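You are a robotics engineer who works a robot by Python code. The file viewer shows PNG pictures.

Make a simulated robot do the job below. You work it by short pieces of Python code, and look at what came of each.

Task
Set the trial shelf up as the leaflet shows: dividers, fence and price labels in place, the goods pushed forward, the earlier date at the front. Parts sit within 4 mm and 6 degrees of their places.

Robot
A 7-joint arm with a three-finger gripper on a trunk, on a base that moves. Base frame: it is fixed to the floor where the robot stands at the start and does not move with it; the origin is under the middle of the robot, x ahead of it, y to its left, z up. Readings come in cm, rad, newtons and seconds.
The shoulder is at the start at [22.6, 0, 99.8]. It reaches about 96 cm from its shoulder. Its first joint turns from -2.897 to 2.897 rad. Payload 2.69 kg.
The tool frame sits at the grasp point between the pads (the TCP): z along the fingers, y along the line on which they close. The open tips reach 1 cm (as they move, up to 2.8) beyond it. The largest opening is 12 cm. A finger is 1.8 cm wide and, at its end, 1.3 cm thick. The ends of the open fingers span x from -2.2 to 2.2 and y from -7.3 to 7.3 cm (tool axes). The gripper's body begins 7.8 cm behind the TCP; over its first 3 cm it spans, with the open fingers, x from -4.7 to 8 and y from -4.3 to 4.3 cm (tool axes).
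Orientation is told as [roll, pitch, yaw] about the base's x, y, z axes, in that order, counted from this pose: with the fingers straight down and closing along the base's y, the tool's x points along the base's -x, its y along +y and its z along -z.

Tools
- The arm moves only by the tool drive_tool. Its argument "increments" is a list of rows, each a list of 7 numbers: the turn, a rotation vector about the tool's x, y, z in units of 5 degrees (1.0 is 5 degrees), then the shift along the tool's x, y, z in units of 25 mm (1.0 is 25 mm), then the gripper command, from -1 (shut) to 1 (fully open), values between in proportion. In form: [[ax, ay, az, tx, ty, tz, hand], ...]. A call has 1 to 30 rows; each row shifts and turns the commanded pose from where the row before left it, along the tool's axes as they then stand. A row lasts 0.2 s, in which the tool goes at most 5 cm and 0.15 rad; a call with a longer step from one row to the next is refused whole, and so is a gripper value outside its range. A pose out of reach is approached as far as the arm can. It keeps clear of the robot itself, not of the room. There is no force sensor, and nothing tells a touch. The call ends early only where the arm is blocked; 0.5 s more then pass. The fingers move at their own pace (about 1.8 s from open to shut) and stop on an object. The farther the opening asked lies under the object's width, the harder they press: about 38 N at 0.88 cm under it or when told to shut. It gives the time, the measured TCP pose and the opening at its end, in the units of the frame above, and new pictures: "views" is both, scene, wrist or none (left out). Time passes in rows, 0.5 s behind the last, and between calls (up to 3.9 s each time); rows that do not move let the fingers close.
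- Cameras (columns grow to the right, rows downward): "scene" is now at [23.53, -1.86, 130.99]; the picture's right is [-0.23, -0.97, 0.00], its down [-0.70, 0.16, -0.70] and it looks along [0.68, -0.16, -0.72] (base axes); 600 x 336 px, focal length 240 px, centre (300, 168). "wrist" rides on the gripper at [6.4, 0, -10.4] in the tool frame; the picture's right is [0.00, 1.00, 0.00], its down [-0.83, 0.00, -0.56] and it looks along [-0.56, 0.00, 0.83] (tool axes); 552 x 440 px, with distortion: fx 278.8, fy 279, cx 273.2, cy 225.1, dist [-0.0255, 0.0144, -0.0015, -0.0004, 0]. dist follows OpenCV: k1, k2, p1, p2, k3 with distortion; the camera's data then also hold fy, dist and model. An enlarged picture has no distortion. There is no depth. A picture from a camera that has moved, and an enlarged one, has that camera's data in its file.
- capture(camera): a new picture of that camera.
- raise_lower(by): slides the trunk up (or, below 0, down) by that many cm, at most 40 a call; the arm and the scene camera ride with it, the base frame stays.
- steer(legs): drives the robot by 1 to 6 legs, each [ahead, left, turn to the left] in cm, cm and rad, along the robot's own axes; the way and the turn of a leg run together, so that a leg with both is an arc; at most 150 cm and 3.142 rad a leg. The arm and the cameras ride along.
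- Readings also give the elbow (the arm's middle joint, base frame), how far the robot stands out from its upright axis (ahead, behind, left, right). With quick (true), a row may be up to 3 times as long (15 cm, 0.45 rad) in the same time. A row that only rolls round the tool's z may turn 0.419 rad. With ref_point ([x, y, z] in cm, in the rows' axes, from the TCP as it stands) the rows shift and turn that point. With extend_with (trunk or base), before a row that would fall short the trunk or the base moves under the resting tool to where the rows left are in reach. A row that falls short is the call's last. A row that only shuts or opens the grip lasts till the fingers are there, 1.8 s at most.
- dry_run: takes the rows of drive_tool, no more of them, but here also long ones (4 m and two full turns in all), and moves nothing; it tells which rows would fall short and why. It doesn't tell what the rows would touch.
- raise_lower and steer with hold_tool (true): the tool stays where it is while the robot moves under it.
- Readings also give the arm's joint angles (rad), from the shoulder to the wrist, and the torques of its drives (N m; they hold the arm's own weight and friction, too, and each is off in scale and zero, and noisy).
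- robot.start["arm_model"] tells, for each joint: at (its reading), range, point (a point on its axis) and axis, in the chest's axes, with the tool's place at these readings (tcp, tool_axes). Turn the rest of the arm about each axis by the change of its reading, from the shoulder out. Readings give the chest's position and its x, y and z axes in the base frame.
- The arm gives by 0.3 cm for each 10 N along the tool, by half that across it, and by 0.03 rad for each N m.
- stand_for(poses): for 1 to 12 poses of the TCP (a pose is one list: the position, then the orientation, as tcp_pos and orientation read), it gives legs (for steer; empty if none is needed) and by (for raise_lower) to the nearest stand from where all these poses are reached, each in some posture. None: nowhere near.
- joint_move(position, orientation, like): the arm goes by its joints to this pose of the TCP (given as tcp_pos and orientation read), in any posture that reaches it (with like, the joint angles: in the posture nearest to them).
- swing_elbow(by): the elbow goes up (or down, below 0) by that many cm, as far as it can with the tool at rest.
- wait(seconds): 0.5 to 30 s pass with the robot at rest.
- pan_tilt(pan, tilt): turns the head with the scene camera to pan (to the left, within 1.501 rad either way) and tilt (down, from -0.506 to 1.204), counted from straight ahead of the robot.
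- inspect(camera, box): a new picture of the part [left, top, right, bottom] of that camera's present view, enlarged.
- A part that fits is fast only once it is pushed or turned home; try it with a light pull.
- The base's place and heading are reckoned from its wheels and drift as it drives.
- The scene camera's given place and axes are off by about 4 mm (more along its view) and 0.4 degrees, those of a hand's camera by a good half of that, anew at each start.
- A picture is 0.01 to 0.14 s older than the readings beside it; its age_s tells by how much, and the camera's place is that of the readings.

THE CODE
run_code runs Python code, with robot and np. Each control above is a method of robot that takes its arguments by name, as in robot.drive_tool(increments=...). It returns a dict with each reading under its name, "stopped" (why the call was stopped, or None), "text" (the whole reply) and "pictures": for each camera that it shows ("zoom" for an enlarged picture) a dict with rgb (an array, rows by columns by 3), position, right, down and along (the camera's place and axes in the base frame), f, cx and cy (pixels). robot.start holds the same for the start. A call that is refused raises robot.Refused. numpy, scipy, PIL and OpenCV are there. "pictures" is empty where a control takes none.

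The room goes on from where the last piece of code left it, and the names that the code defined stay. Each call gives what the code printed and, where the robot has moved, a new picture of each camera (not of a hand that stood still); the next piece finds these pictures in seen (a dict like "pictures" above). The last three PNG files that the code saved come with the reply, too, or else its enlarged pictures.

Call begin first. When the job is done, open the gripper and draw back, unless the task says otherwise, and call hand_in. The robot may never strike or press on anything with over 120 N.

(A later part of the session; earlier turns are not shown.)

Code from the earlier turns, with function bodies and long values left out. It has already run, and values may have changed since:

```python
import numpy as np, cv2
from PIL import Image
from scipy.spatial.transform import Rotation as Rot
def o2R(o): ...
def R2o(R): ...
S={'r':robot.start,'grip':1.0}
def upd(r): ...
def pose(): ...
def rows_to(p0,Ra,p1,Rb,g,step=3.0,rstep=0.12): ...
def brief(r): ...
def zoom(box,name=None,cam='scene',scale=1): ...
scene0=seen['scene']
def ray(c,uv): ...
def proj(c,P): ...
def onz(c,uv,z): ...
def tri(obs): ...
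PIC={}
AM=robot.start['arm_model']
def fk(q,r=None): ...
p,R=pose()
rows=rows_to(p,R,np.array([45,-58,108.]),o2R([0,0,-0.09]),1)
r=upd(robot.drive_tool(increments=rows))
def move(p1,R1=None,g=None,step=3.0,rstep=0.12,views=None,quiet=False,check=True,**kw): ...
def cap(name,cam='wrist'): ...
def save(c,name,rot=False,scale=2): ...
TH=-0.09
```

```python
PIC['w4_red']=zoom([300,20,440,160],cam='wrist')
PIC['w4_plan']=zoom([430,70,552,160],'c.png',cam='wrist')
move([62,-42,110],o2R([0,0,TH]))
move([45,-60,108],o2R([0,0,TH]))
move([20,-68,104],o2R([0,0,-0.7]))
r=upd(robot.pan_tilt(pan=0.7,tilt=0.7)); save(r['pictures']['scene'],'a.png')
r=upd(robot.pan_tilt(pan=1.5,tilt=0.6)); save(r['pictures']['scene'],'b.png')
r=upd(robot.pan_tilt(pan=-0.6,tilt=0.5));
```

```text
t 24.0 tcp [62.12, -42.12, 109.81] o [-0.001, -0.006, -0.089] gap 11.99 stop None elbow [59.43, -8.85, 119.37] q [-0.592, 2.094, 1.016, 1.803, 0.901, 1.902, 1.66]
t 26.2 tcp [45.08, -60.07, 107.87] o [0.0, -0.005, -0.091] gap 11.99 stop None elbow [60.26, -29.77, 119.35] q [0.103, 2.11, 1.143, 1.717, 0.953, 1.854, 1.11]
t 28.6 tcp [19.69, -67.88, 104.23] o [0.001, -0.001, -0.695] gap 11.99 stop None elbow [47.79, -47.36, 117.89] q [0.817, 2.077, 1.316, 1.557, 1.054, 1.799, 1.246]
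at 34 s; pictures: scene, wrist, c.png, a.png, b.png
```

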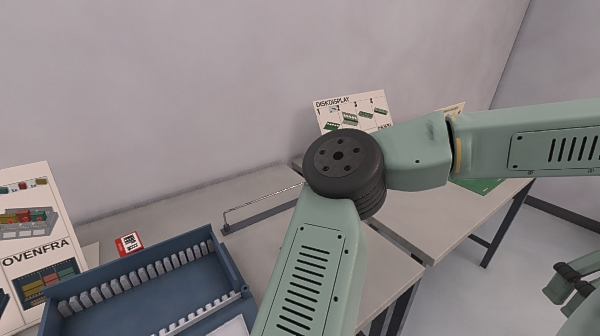

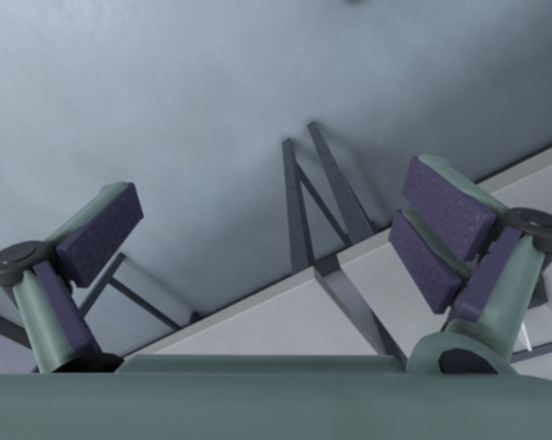

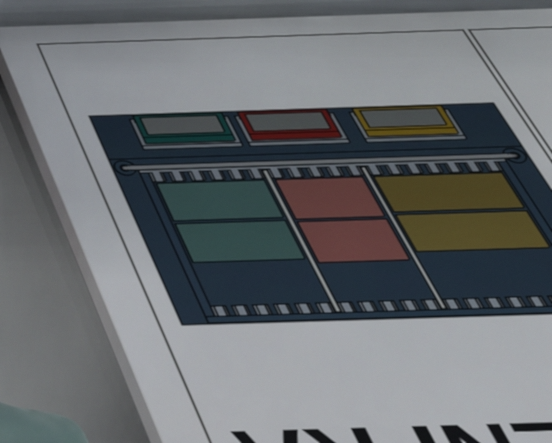

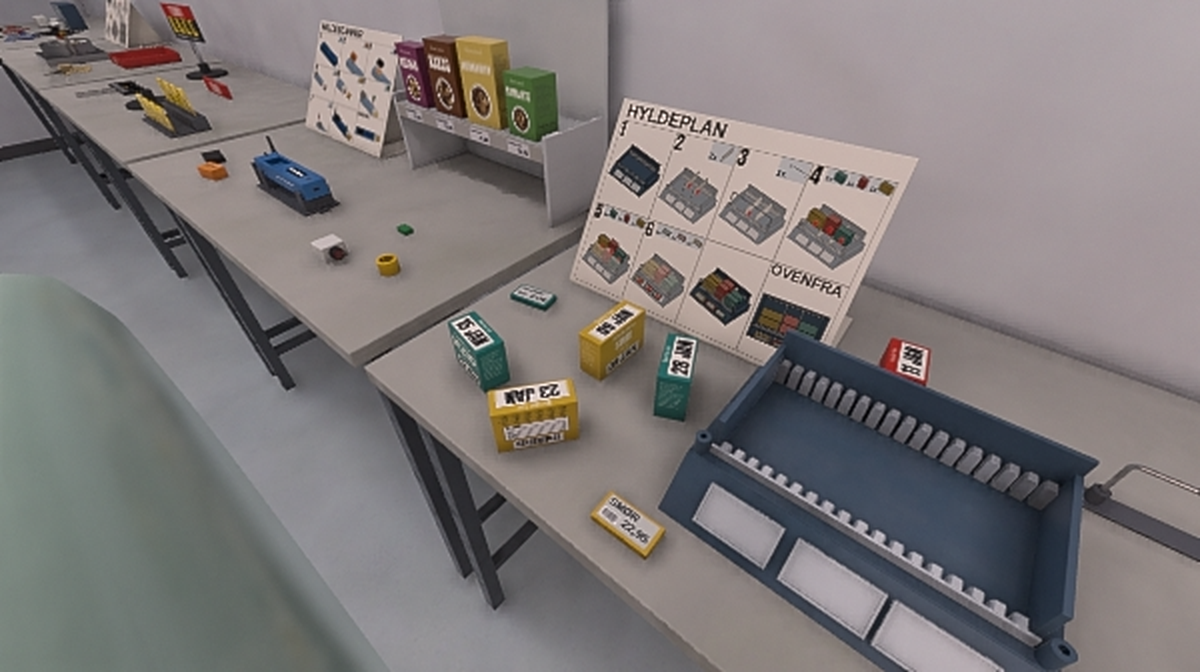

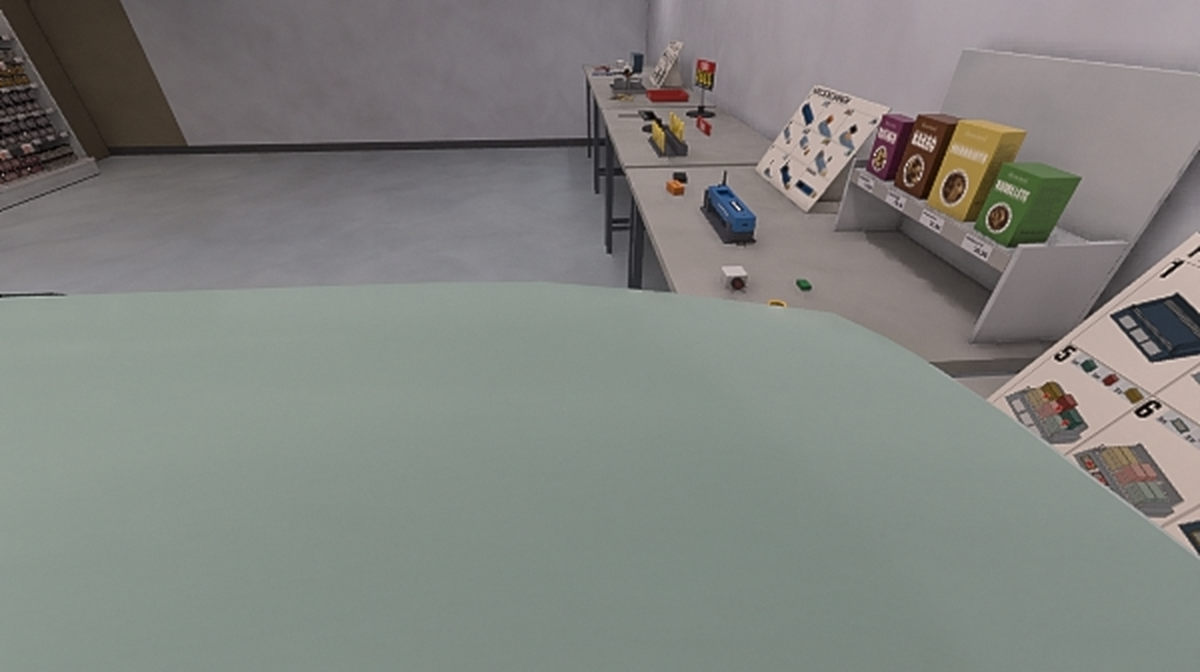

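```python
move([30,-80,112],o2R([0,-0.4,-0.7])); save(cap('w5'),'a.png',rot=True)
move([50,-62,110],o2R([0,-0.2,-0.09]))
move([75,-45,110],o2R([0,-0.2,0.3]))
move([88,-32,108],o2R([0,-0.35,0.9])); save(cap('w6'),'b.png',rot=True)
r=upd(robot.pan_tilt(pan=0,tilt=0.9))
```

```text
t 35.6 tcp [30.28, -80.01, 112.0] o [0.003, -0.398, -0.7] gap 11.99 stop None elbow [43.78, -47.26, 120.17] q [0.929, 2.157, 1.421, 1.175, 1.482, 1.904, 1.655]
t 37.9 tcp [50.03, -61.96, 110.09] o [-0.009, -0.196, -0.09] gap 11.99 stop None elbow [60.31, -31.63, 118.91] q [0.166, 2.087, 1.127, 1.634, 1.189, 1.991, 1.192]
t 40.7 tcp [75.09, -45.19, 110.11] o [0.003, -0.208, 0.298] gap 11.99 stop None elbow [62.37, -15.3, 116.87] q [-0.363, 2.026, 1.136, 1.496, 1.332, 2.018, 1.511]
t 42.7 tcp [87.98, -31.89, 108.03] o [-0.001, -0.348, 0.897] gap 11.99 stop None elbow [62.06, -11.82, 116.81] q [-0.478, 2.04, 1.337, 1.258, 1.536, 2.0, 1.386]
at 44 s; pictures: scene, wrist, a.png, b.png
```

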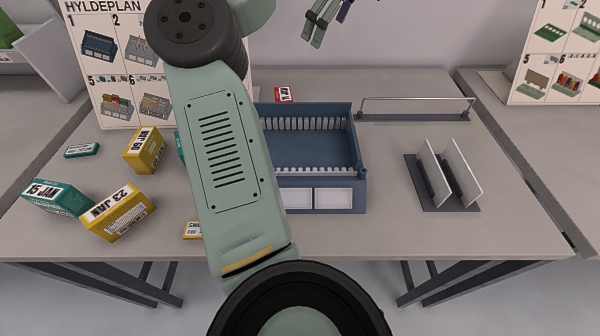

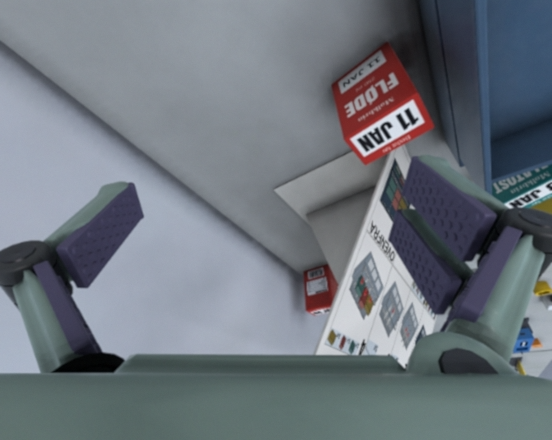

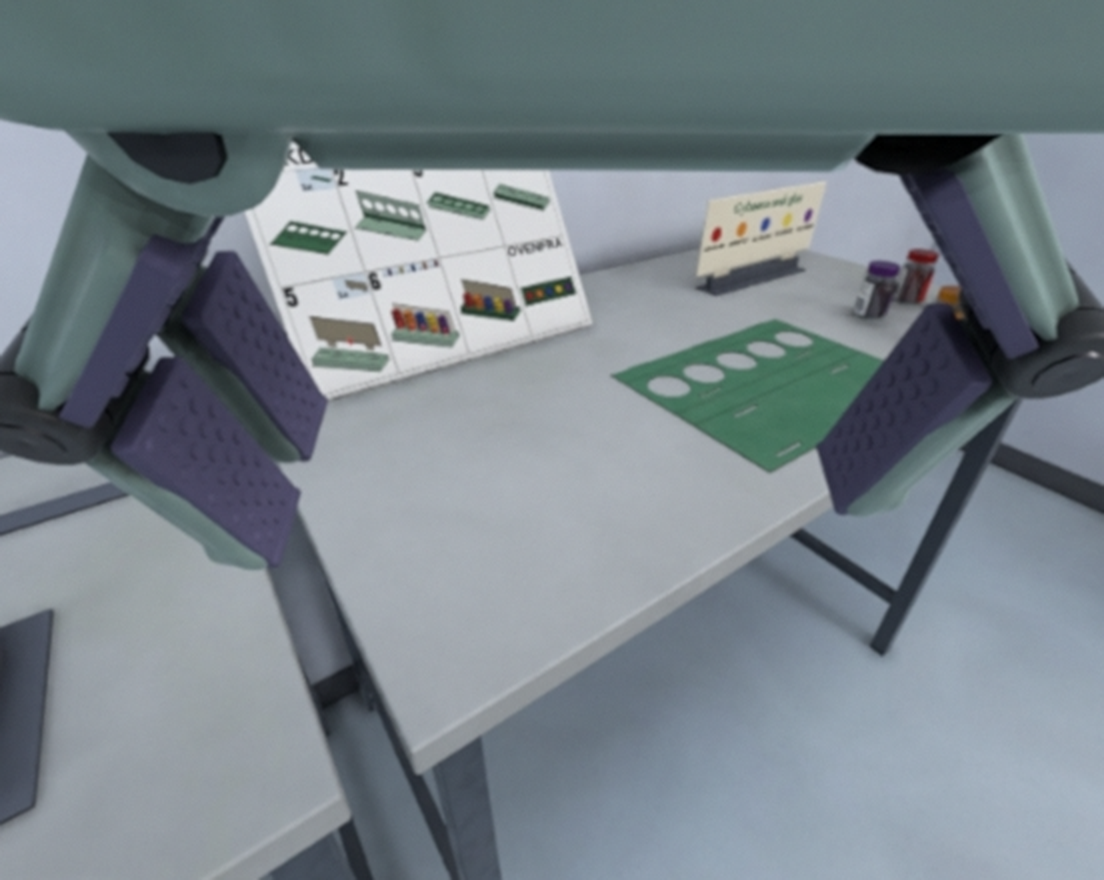

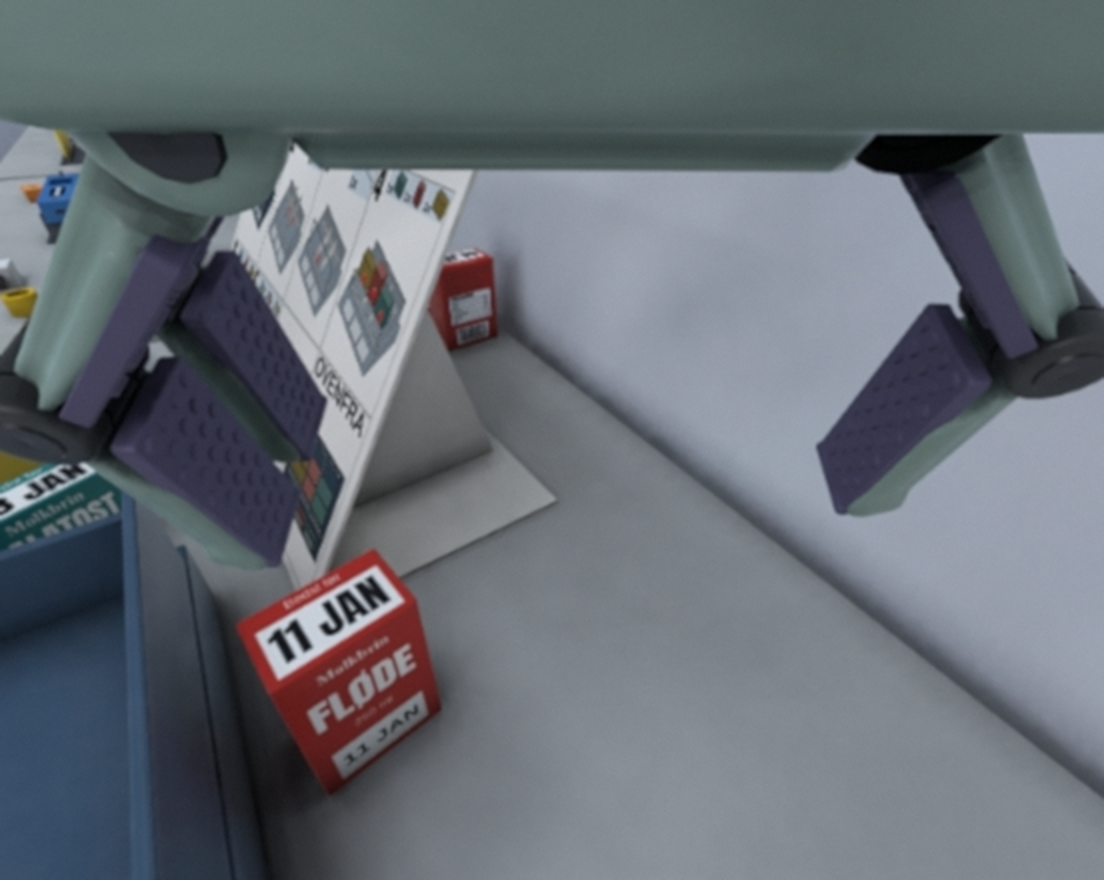

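```python
PIC['w6_z']=zoom([270,230,380,330],cam='wrist'); save(PIC['w6_z'],'a.png',rot=True)
c=PIC['w6']
def unrot(u,v,s=2,W=552,H=440): return (W-1-(u+0.5)/s+0.5,H-1-(v+0.5)/s+0.5)
for n,uv in [('red BR',(497,337)),('red BL',(450,350)),('foot',(557,498)),('wall1',(520,345)),('wall2',(1100,800)),('red11',(440,708)),('red11b',(332,790))]:
    print(n,onz(c,unrot(*uv),84.5))
print(tri([(scene0,(165.5,23)),(PIC['s1'],(62,-8))]))
print(tri([(scene0,(321,20.5)),(robot.start['pictures']['scene'],(281,20))]))
```

```text
red BR [114.373  12.918  84.5  ]
red BL [108.228  13.532  84.5  ]
foot [102.555 -13.651  84.5  ]
wall1 [115.377   9.516  84.5  ]
wall2 [110.355 -47.286  84.5  ]
red11 [ 86.792 -22.921  84.5  ]
red11b [ 80.486 -23.248  84.5  ]
(array([106.256,  30.298, 110.854]), [[-0.6, -2.0], [1.3, 2.5]])
(array([ 90.275, -12.702, 113.904]), [[-0.0, 0.1], [-0.0, -0.1]])
at 44 s; pictures: a.png
```

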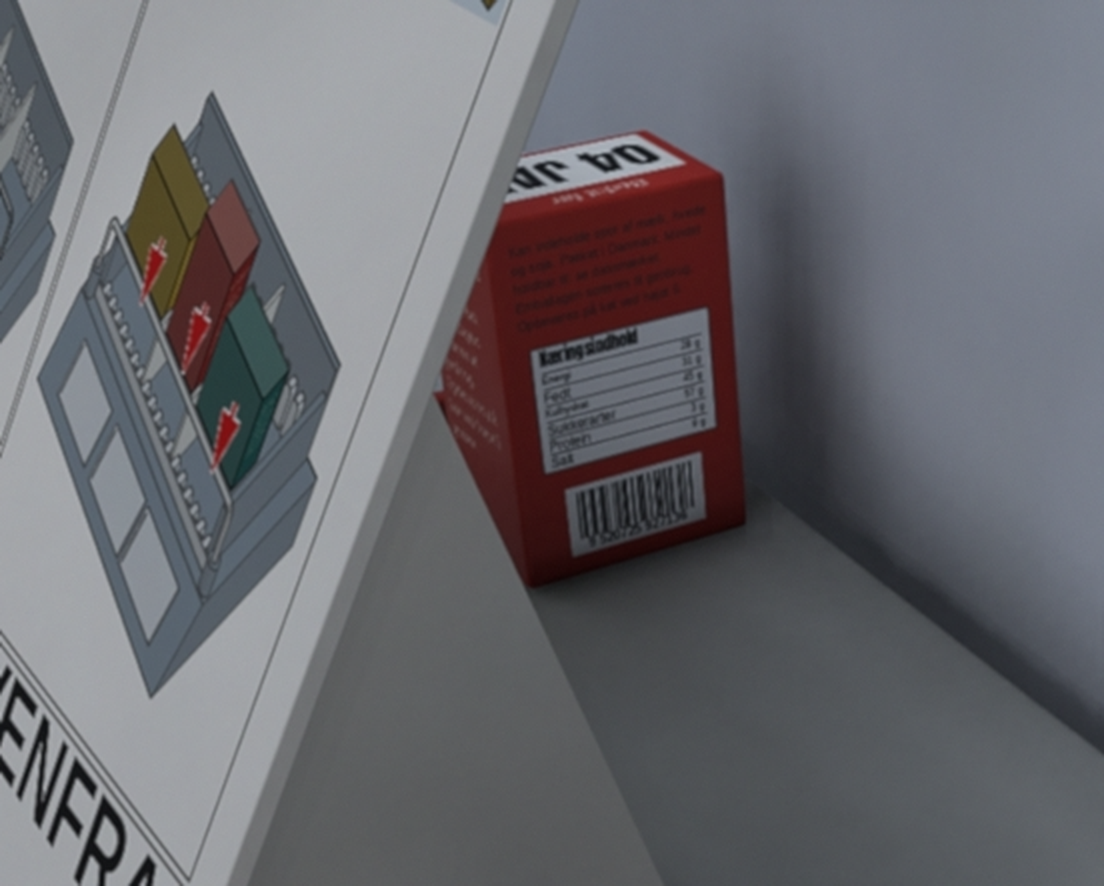

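```python
import time
move([75,-42,110],o2R([0,-0.2,0.3]))
move([60,-24,106],o2R([0,0.1,TH]))
def hires(name,s=3,cam='wrist',roi=None):
    base=robot.capture(camera=cam)['pictures'][cam]
    H,W=base['rgb'].shape[:2]
    if roi is None: roi=[0,0,W,(362 if cam=='wrist' else H)]
    f=base['f']*s; x0,y0,x1,y1=roi
    out=np.zeros((int((y1-y0)*s),int((x1-x0)*s),3),np.uint8)
    cx=(base['cx']-x0+0.5)*s-0.5; cy=(base['cy']-y0+0.5)*s-0.5
    tw,th=W/s,H/s
    nx=max(1,int(np.ceil((x1-x0)/(tw*0.93))));ny=max(1,int(np.ceil((y1-y0)/(th*0.93))))
    xs=np.linspace(x0,x1-tw,nx) if nx>1 else [(x0+x1-tw)/2]; ys=np.linspace(y0,y1-th,ny) if ny>1 else [(y0+y1-th)/2]
    for x in xs:
        for y in ys:
            x=min(max(x,0),W-tw);y=min(max(y,0),H-th)
            z=robot.inspect(camera=cam,box=[int(round(x)),int(round(y)),int(round(x+tw)),int(round(y+th))])['pictures']['zoom']
            k=f/z['f']; ky=f/z.get('fy',z['f'])
            M=np.array([[k,0,cx-k*z['cx']],[0,ky,cy-ky*z['cy']]])
            w=cv2.warpAffine(z['rgb'],M,out.shape[1::-1],flags=cv2.INTER_CUBIC)
            m=np.zeros(z['rgb'].shape[:2],np.uint8);m[2:-2,2:-2]=255
            m=cv2.warpAffine(m,M,out.shape[1::-1],flags=cv2.INTER_NEAREST)>0
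            out[m]=w[m]
    c={k:z[k] for k in ('position','right','down','along')}
    c.update(f=f,cx=cx,cy=cy,rgb=out,pose=pose(),cam=cam)
    if cam=='wrist':  # turn by 180 degrees so that ahead is up
        c['rgb']=out[::-1,::-1].copy();c['right']=-c['right'];c['down']=-c['down']
        c['cx']=out.shape[1]-1-cx;c['cy']=out.shape[0]-1-cy
    PIC[name]=c; return c
t=time.time(); c=hires('h1'); print(time.time()-t)
save(c,'a.png',scale=1)
print({k:v for k,v in c.items() if k!='rgb'})
```

```text
t 45.8 tcp [74.93, -42.07, 109.99] o [-0.002, -0.197, 0.309] gap 11.99 stop None elbow [61.94, -12.25, 116.78] q [-0.457, 2.025, 1.11, 1.555, 1.297, 2.005, 1.52]
t 47.9 tcp [60.09, -23.96, 106.08] o [0.003, 0.096, -0.095] gap 11.99 stop None elbow [51.65, 6.04, 113.21] q [-1.094, 1.89, 0.862, 2.058, 0.805, 2.016, 1.878]
10.363380670547485
{'position': array([ 54.68, -23.5 , 116.91]), 'right': array([-0.091, -0.996, -0.004]), 'down': array([-0.877,  0.082, -0.473]), 'along': array([ 0.472, -0.04 , -0.881]), 'f': 836.4000000000001, 'cx': 834.4000000000001, 'cy': 408.70000000000005, 'pose': (array([ 60.09, -23.96, 106.08]), array([[-0.991,  0.095, -0.095],
       [ 0.094,  0.995,  0.012],
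       [ 0.096,  0.003, -0.995]])), 'cam': 'wrist'}
at 48 s; pictures: scene, wrist, a.png
```

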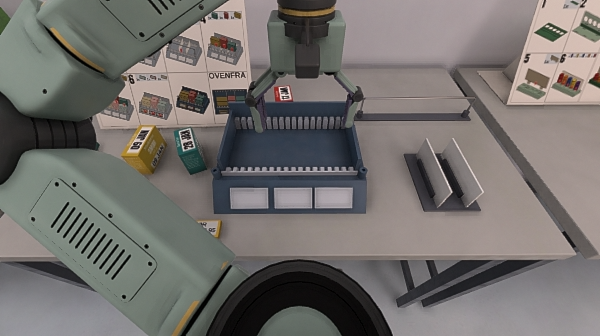

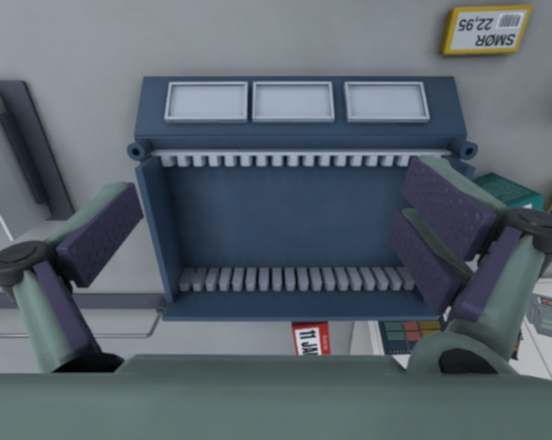

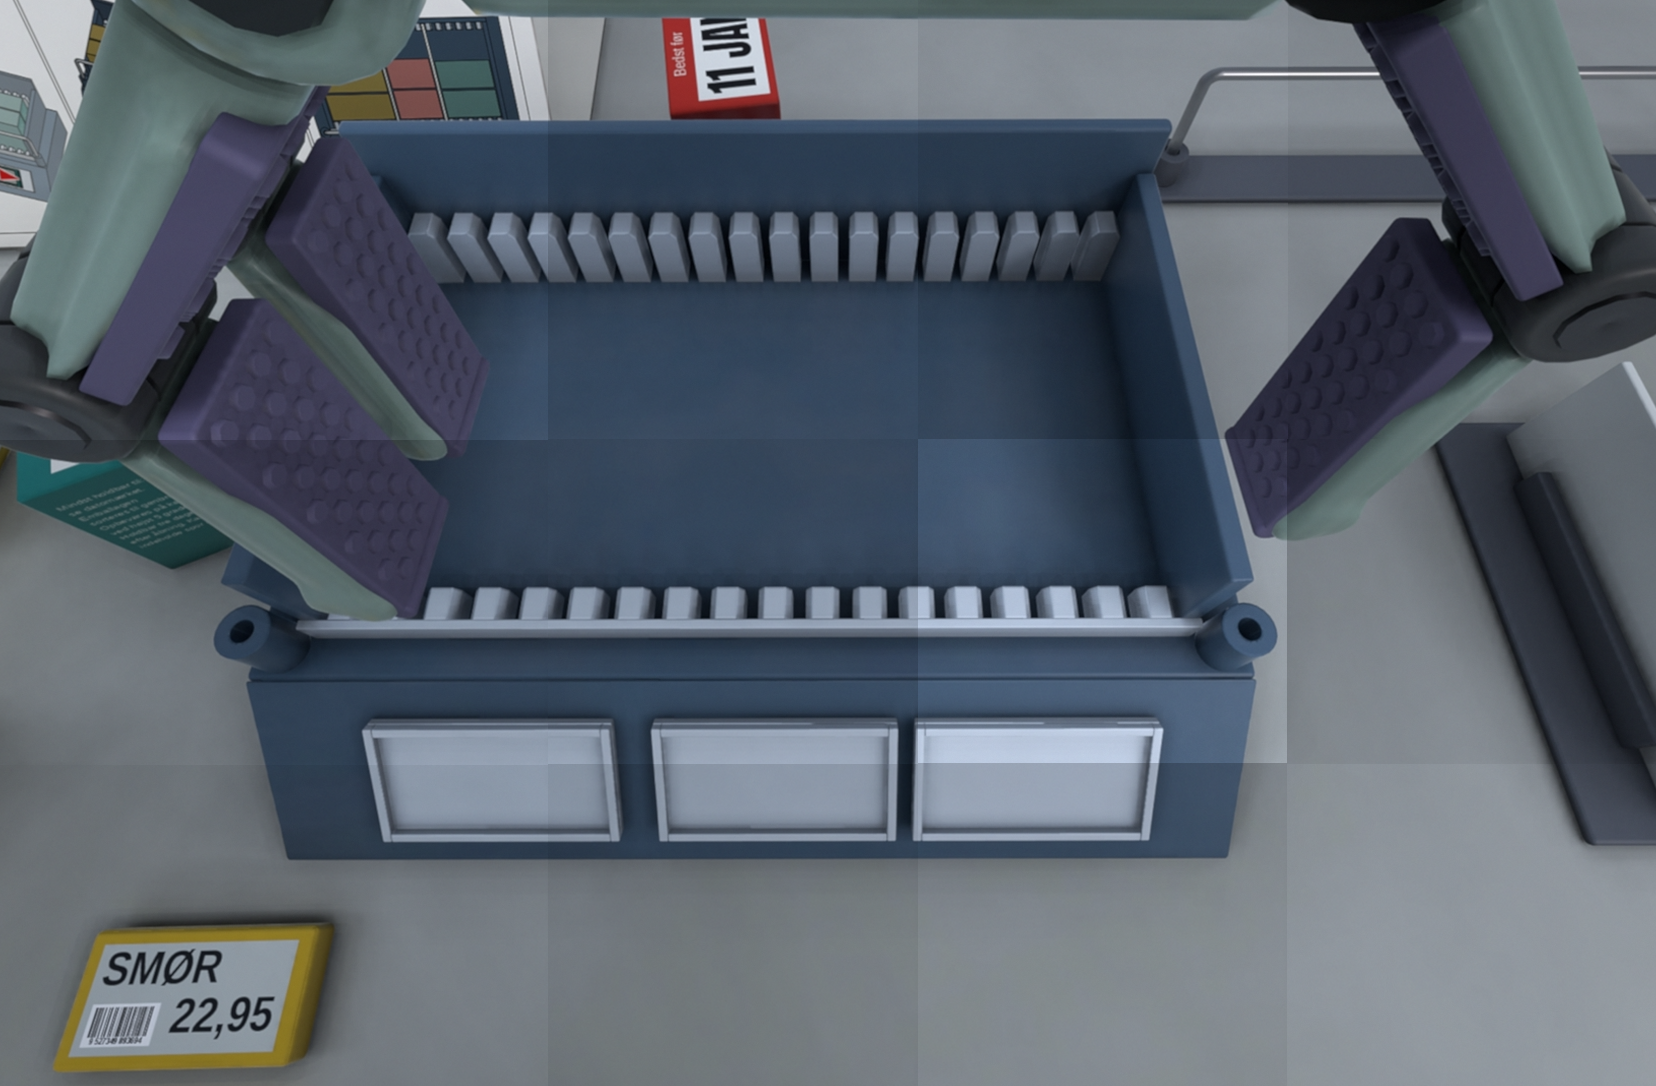

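```python
r=upd(robot.raise_lower(by=3.7)); brief(r); print(r['chest position'])
move([58,-38,104],o2R([0,0,TH+0.6])); save(hires('h2'),'a.png',scale=1)
move([68,-24,106],o2R([0,0.2,TH])); save(hires('h3'),'b.png',scale=1)
move([62,-8,106],o2R([0,0,TH-0.6])); save(hires('h4'),'c.png',scale=1)
```

```text
t 49.0 tcp [60.14, -23.88, 109.71] o [0.006, 0.1, -0.095] gap 11.99 stop None elbow [51.44, 6.35, 117.09] q [-1.096, 1.895, 0.867, 2.056, 0.803, 2.012, 1.881]
[21.47, -19.71, 103.45]
t 50.6 tcp [57.9, -38.12, 104.18] o [0.002, -0.003, 0.517] gap 11.99 stop None elbow [58.01, -2.89, 120.26] q [-0.777, 2.009, 1.038, 2.162, 0.909, 1.719, 0.977]
t 52.3 tcp [68.12, -23.96, 105.99] o [-0.008, 0.202, -0.101] gap 11.99 stop None elbow [54.03, 3.89, 116.73] q [-1.012, 1.906, 1.129, 1.854, 0.92, 1.97, 2.094]
t 54.0 tcp [62.02, -8.02, 105.83] o [0.002, -0.006, -0.688] gap 11.99 stop None elbow [37.32, 13.59, 113.56] q [-1.562, 1.789, 0.929, 2.1, 1.021, 1.972, 3.011]
at 54 s; pictures: scene, wrist, a.png, b.png, c.png
```

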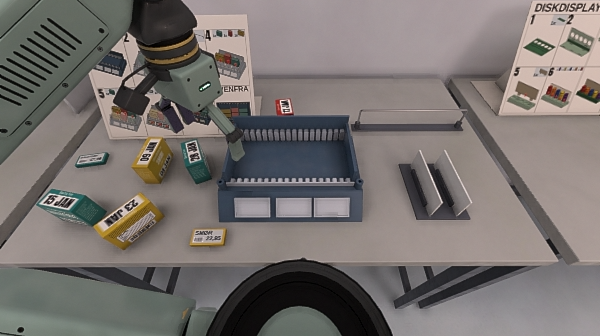

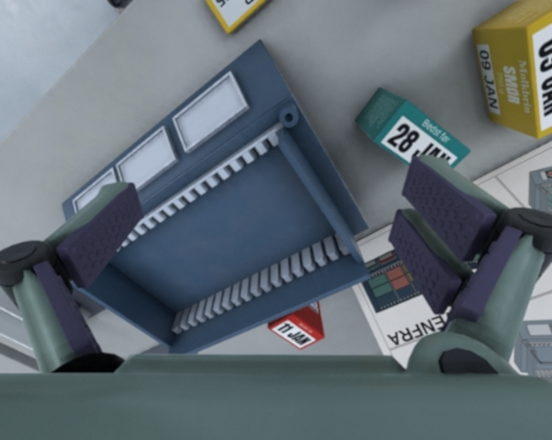

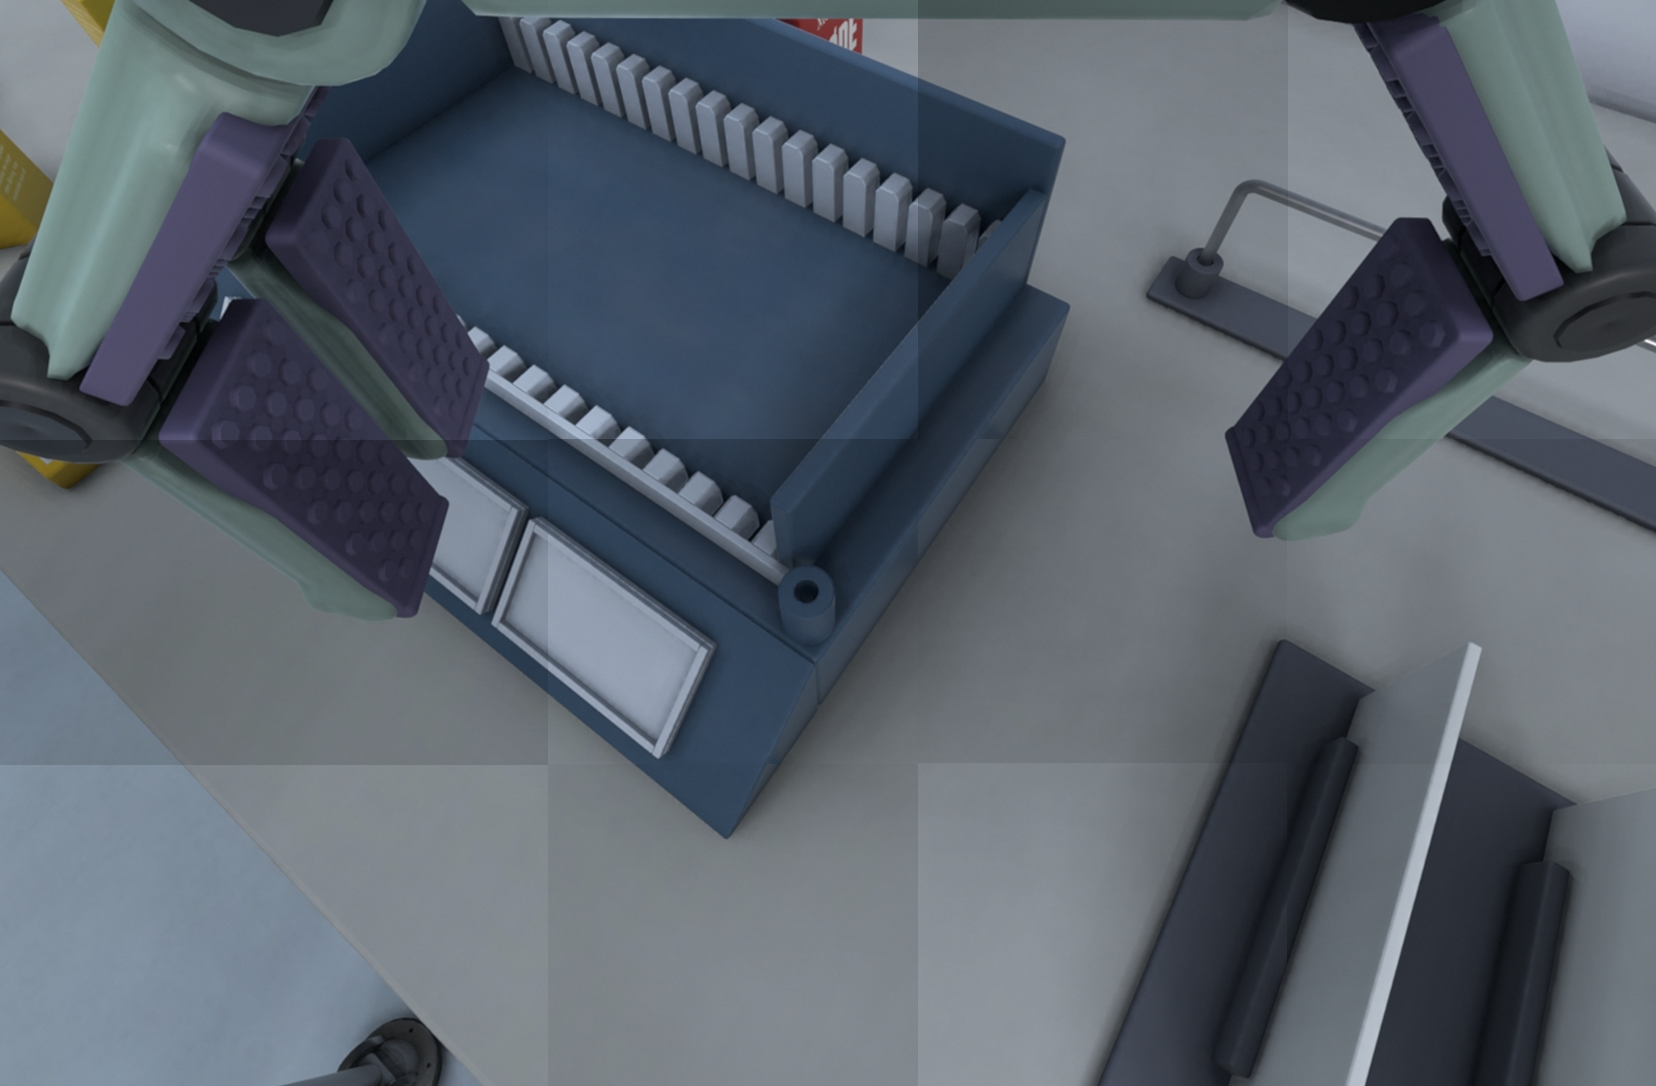

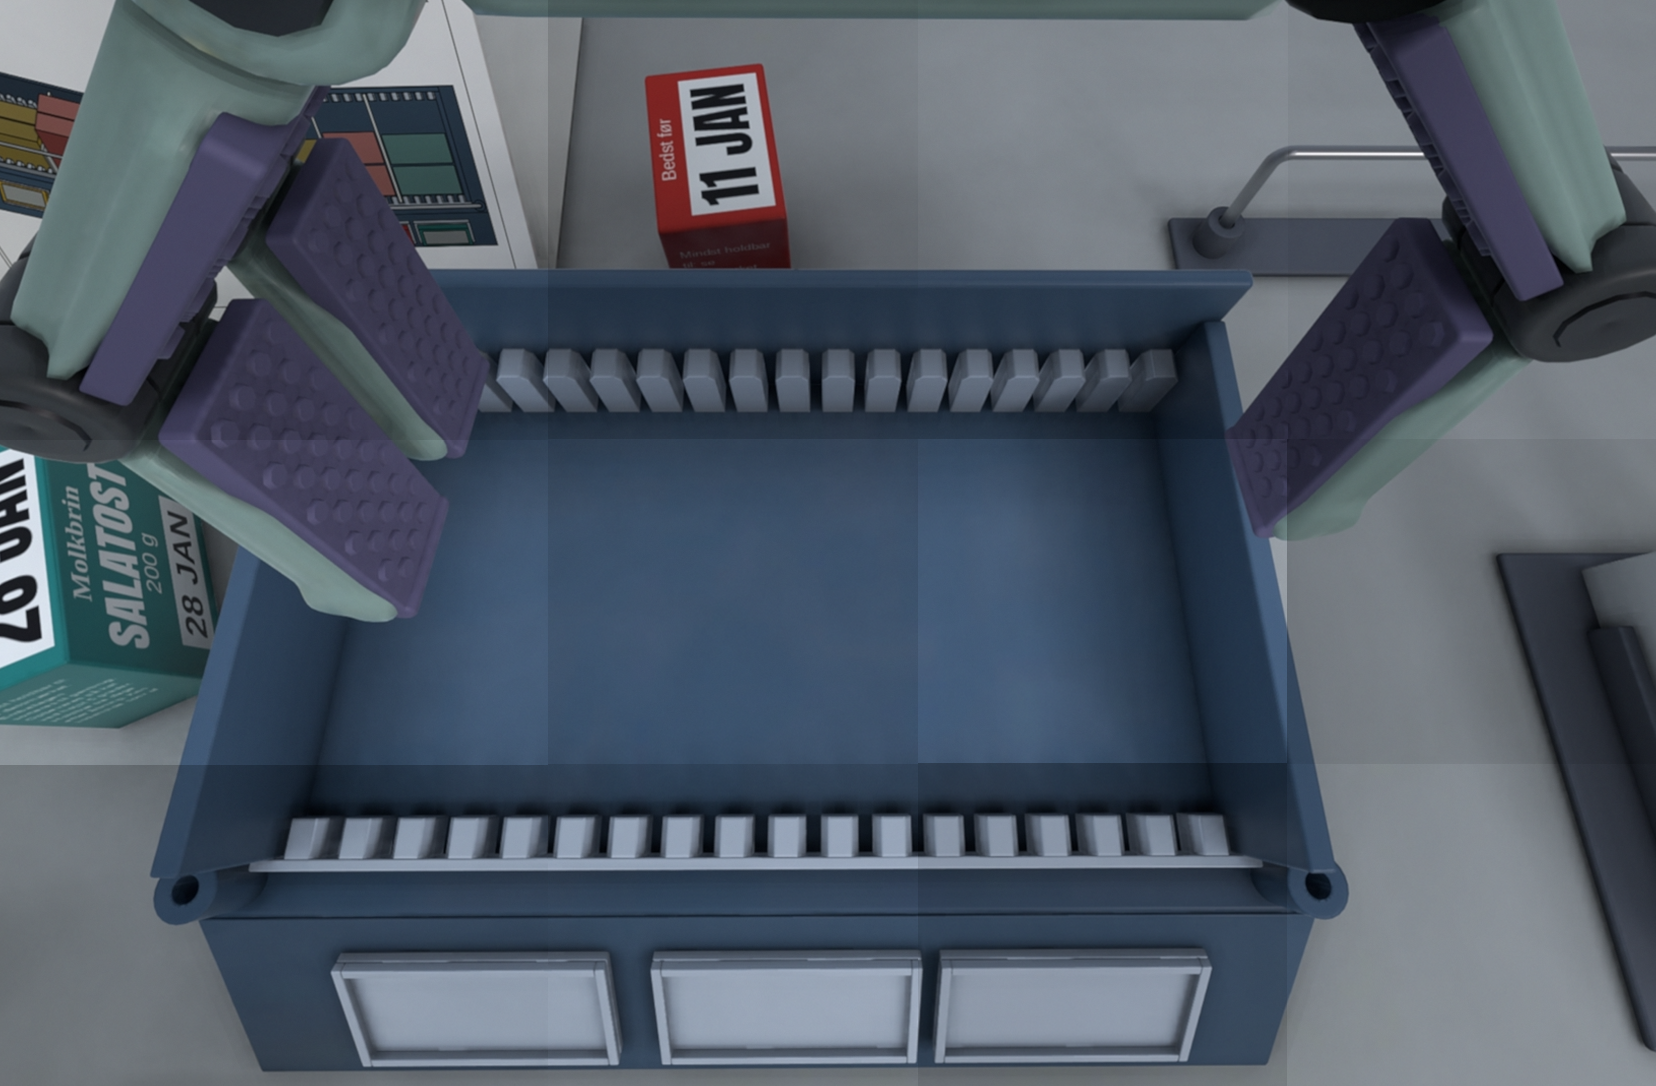

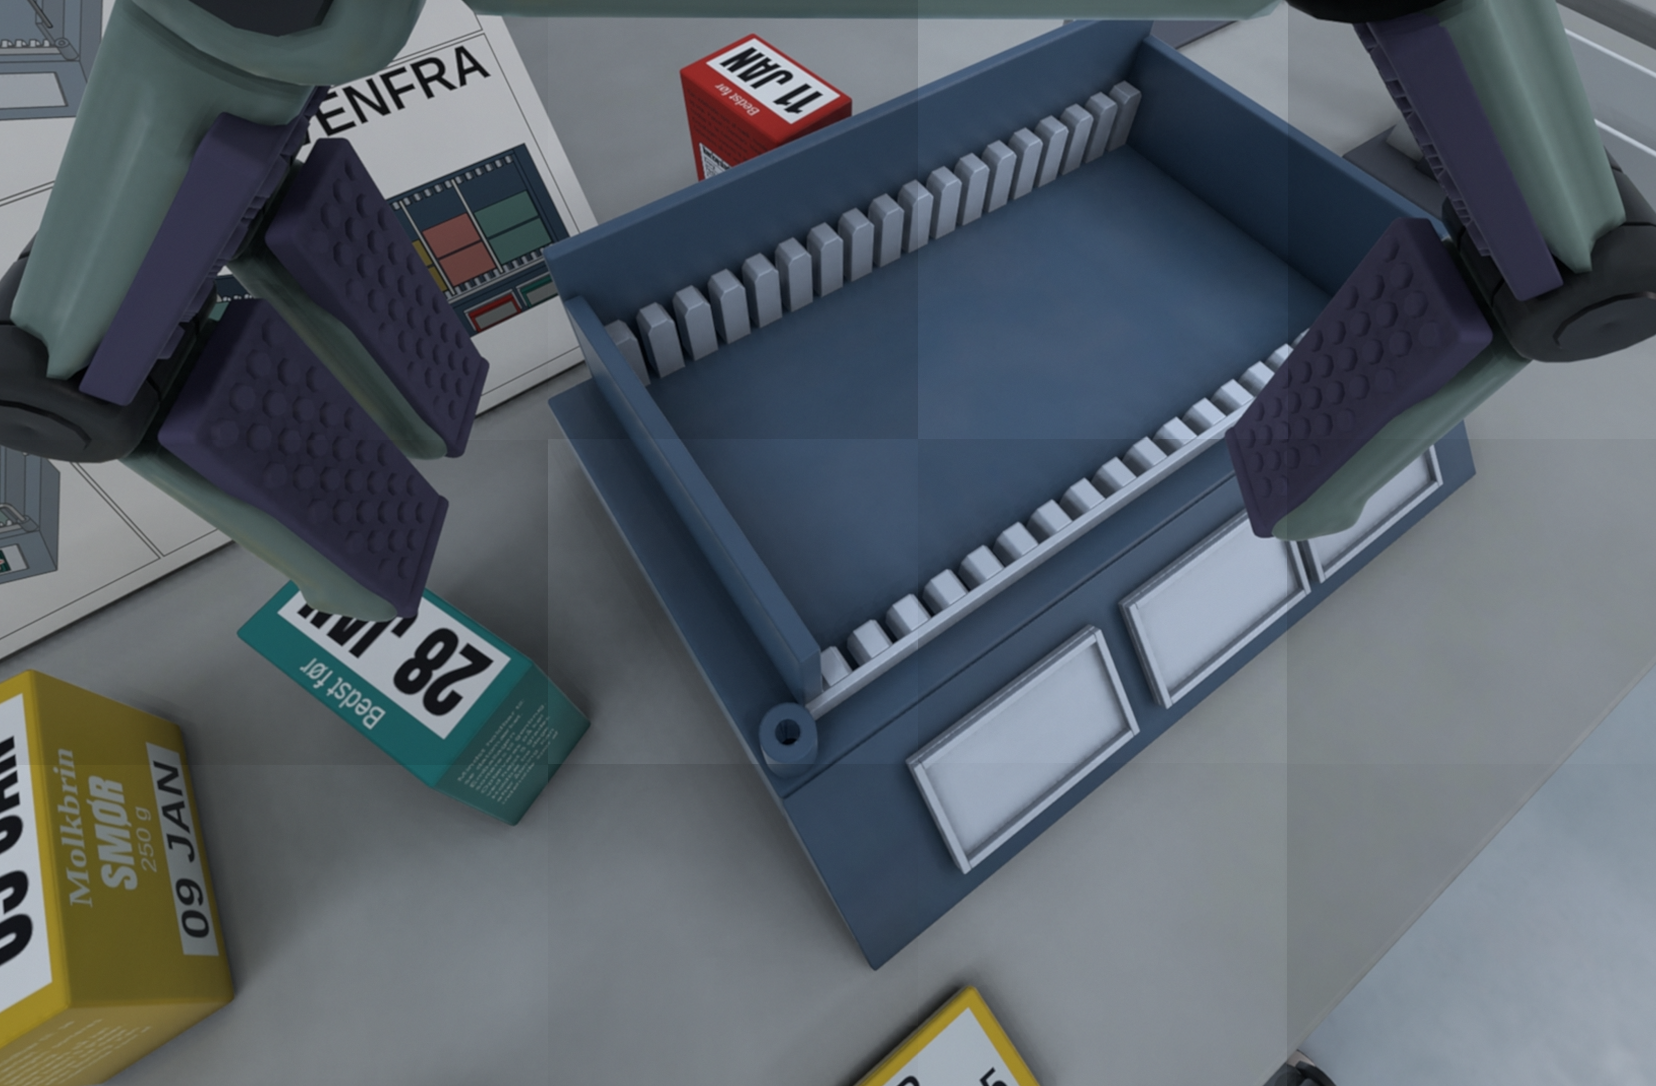

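```python
move([62,-30,106],o2R([0,0,TH]))
move([58,-54,103],o2R([0,0.1,TH])); save(hires('h5'),'a.png',scale=1)
move([72,-56,103],o2R([0,0.1,TH])); save(hires('h6'),'b.png',scale=1)
def camR(c): return np.array([c['right'],c['down'],c['along']],float).T
for n in ['h1','h2','h3','h4','h5','h6']:
    c=PIC[n];p,R=c['pose']
    print(n,R.T@(c['position']-p),(R.T@camR(c)).T.round(4).tolist())
```

```text
t 56.0 tcp [61.93, -30.12, 105.95] o [0.003, 0.005, -0.087] gap 11.99 stop None elbow [52.15, 3.71, 120.7] q [-1.044, 2.021, 1.018, 2.114, 0.885, 1.758, 1.873]
t 58.2 tcp [58.09, -53.86, 102.97] o [0.001, 0.099, -0.087] gap 11.99 stop None elbow [64.25, -18.9, 118.52] q [-0.243, 1.972, 1.265, 1.813, 1.0, 1.735, 1.445]
t 59.7 tcp [72.13, -56.07, 102.94] o [-0.002, 0.099, -0.094] gap 11.99 stop None elbow [64.95, -23.04, 116.63] q [-0.131, 1.922, 1.379, 1.36, 1.157, 1.843, 1.815]
h1 [  6.442  -0.024 -10.26 ] [[-0.0038, -1.0, 0.0002], [0.8314, -0.003, 0.5555], [-0.5556, 0.0021, 0.8316]]
h2 [  6.344  -0.083 -10.149] [[-0.0017, -0.9999, -0.0019], [0.8312, -0.0025, 0.556], [-0.556, -0.0006, 0.8312]]
h3 [  6.3    -0.067 -10.265] [[-0.0063, -1.0, 0.0009], [0.8323, -0.0047, 0.5542], [-0.5542, 0.0043, 0.8323]]
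h4 [  6.433   0.002 -10.469] [[-0.0044, -1.0, 0.0003], [0.8328, -0.0034, 0.5536], [-0.5537, 0.0026, 0.8327]]
h5 [  6.301  -0.146 -10.358] [[-0.005, -0.9999, -0.0017], [0.8313, -0.0051, 0.5558], [-0.5559, 0.0014, 0.8313]]
h6 [  6.393  -0.103 -10.278] [[-0.0037, -1.0, 0.0003], [0.8317, -0.0029, 0.5551], [-0.5551, 0.0024, 0.8318]]
at 60 s; pictures: scene, wrist, a.png, b.png
```

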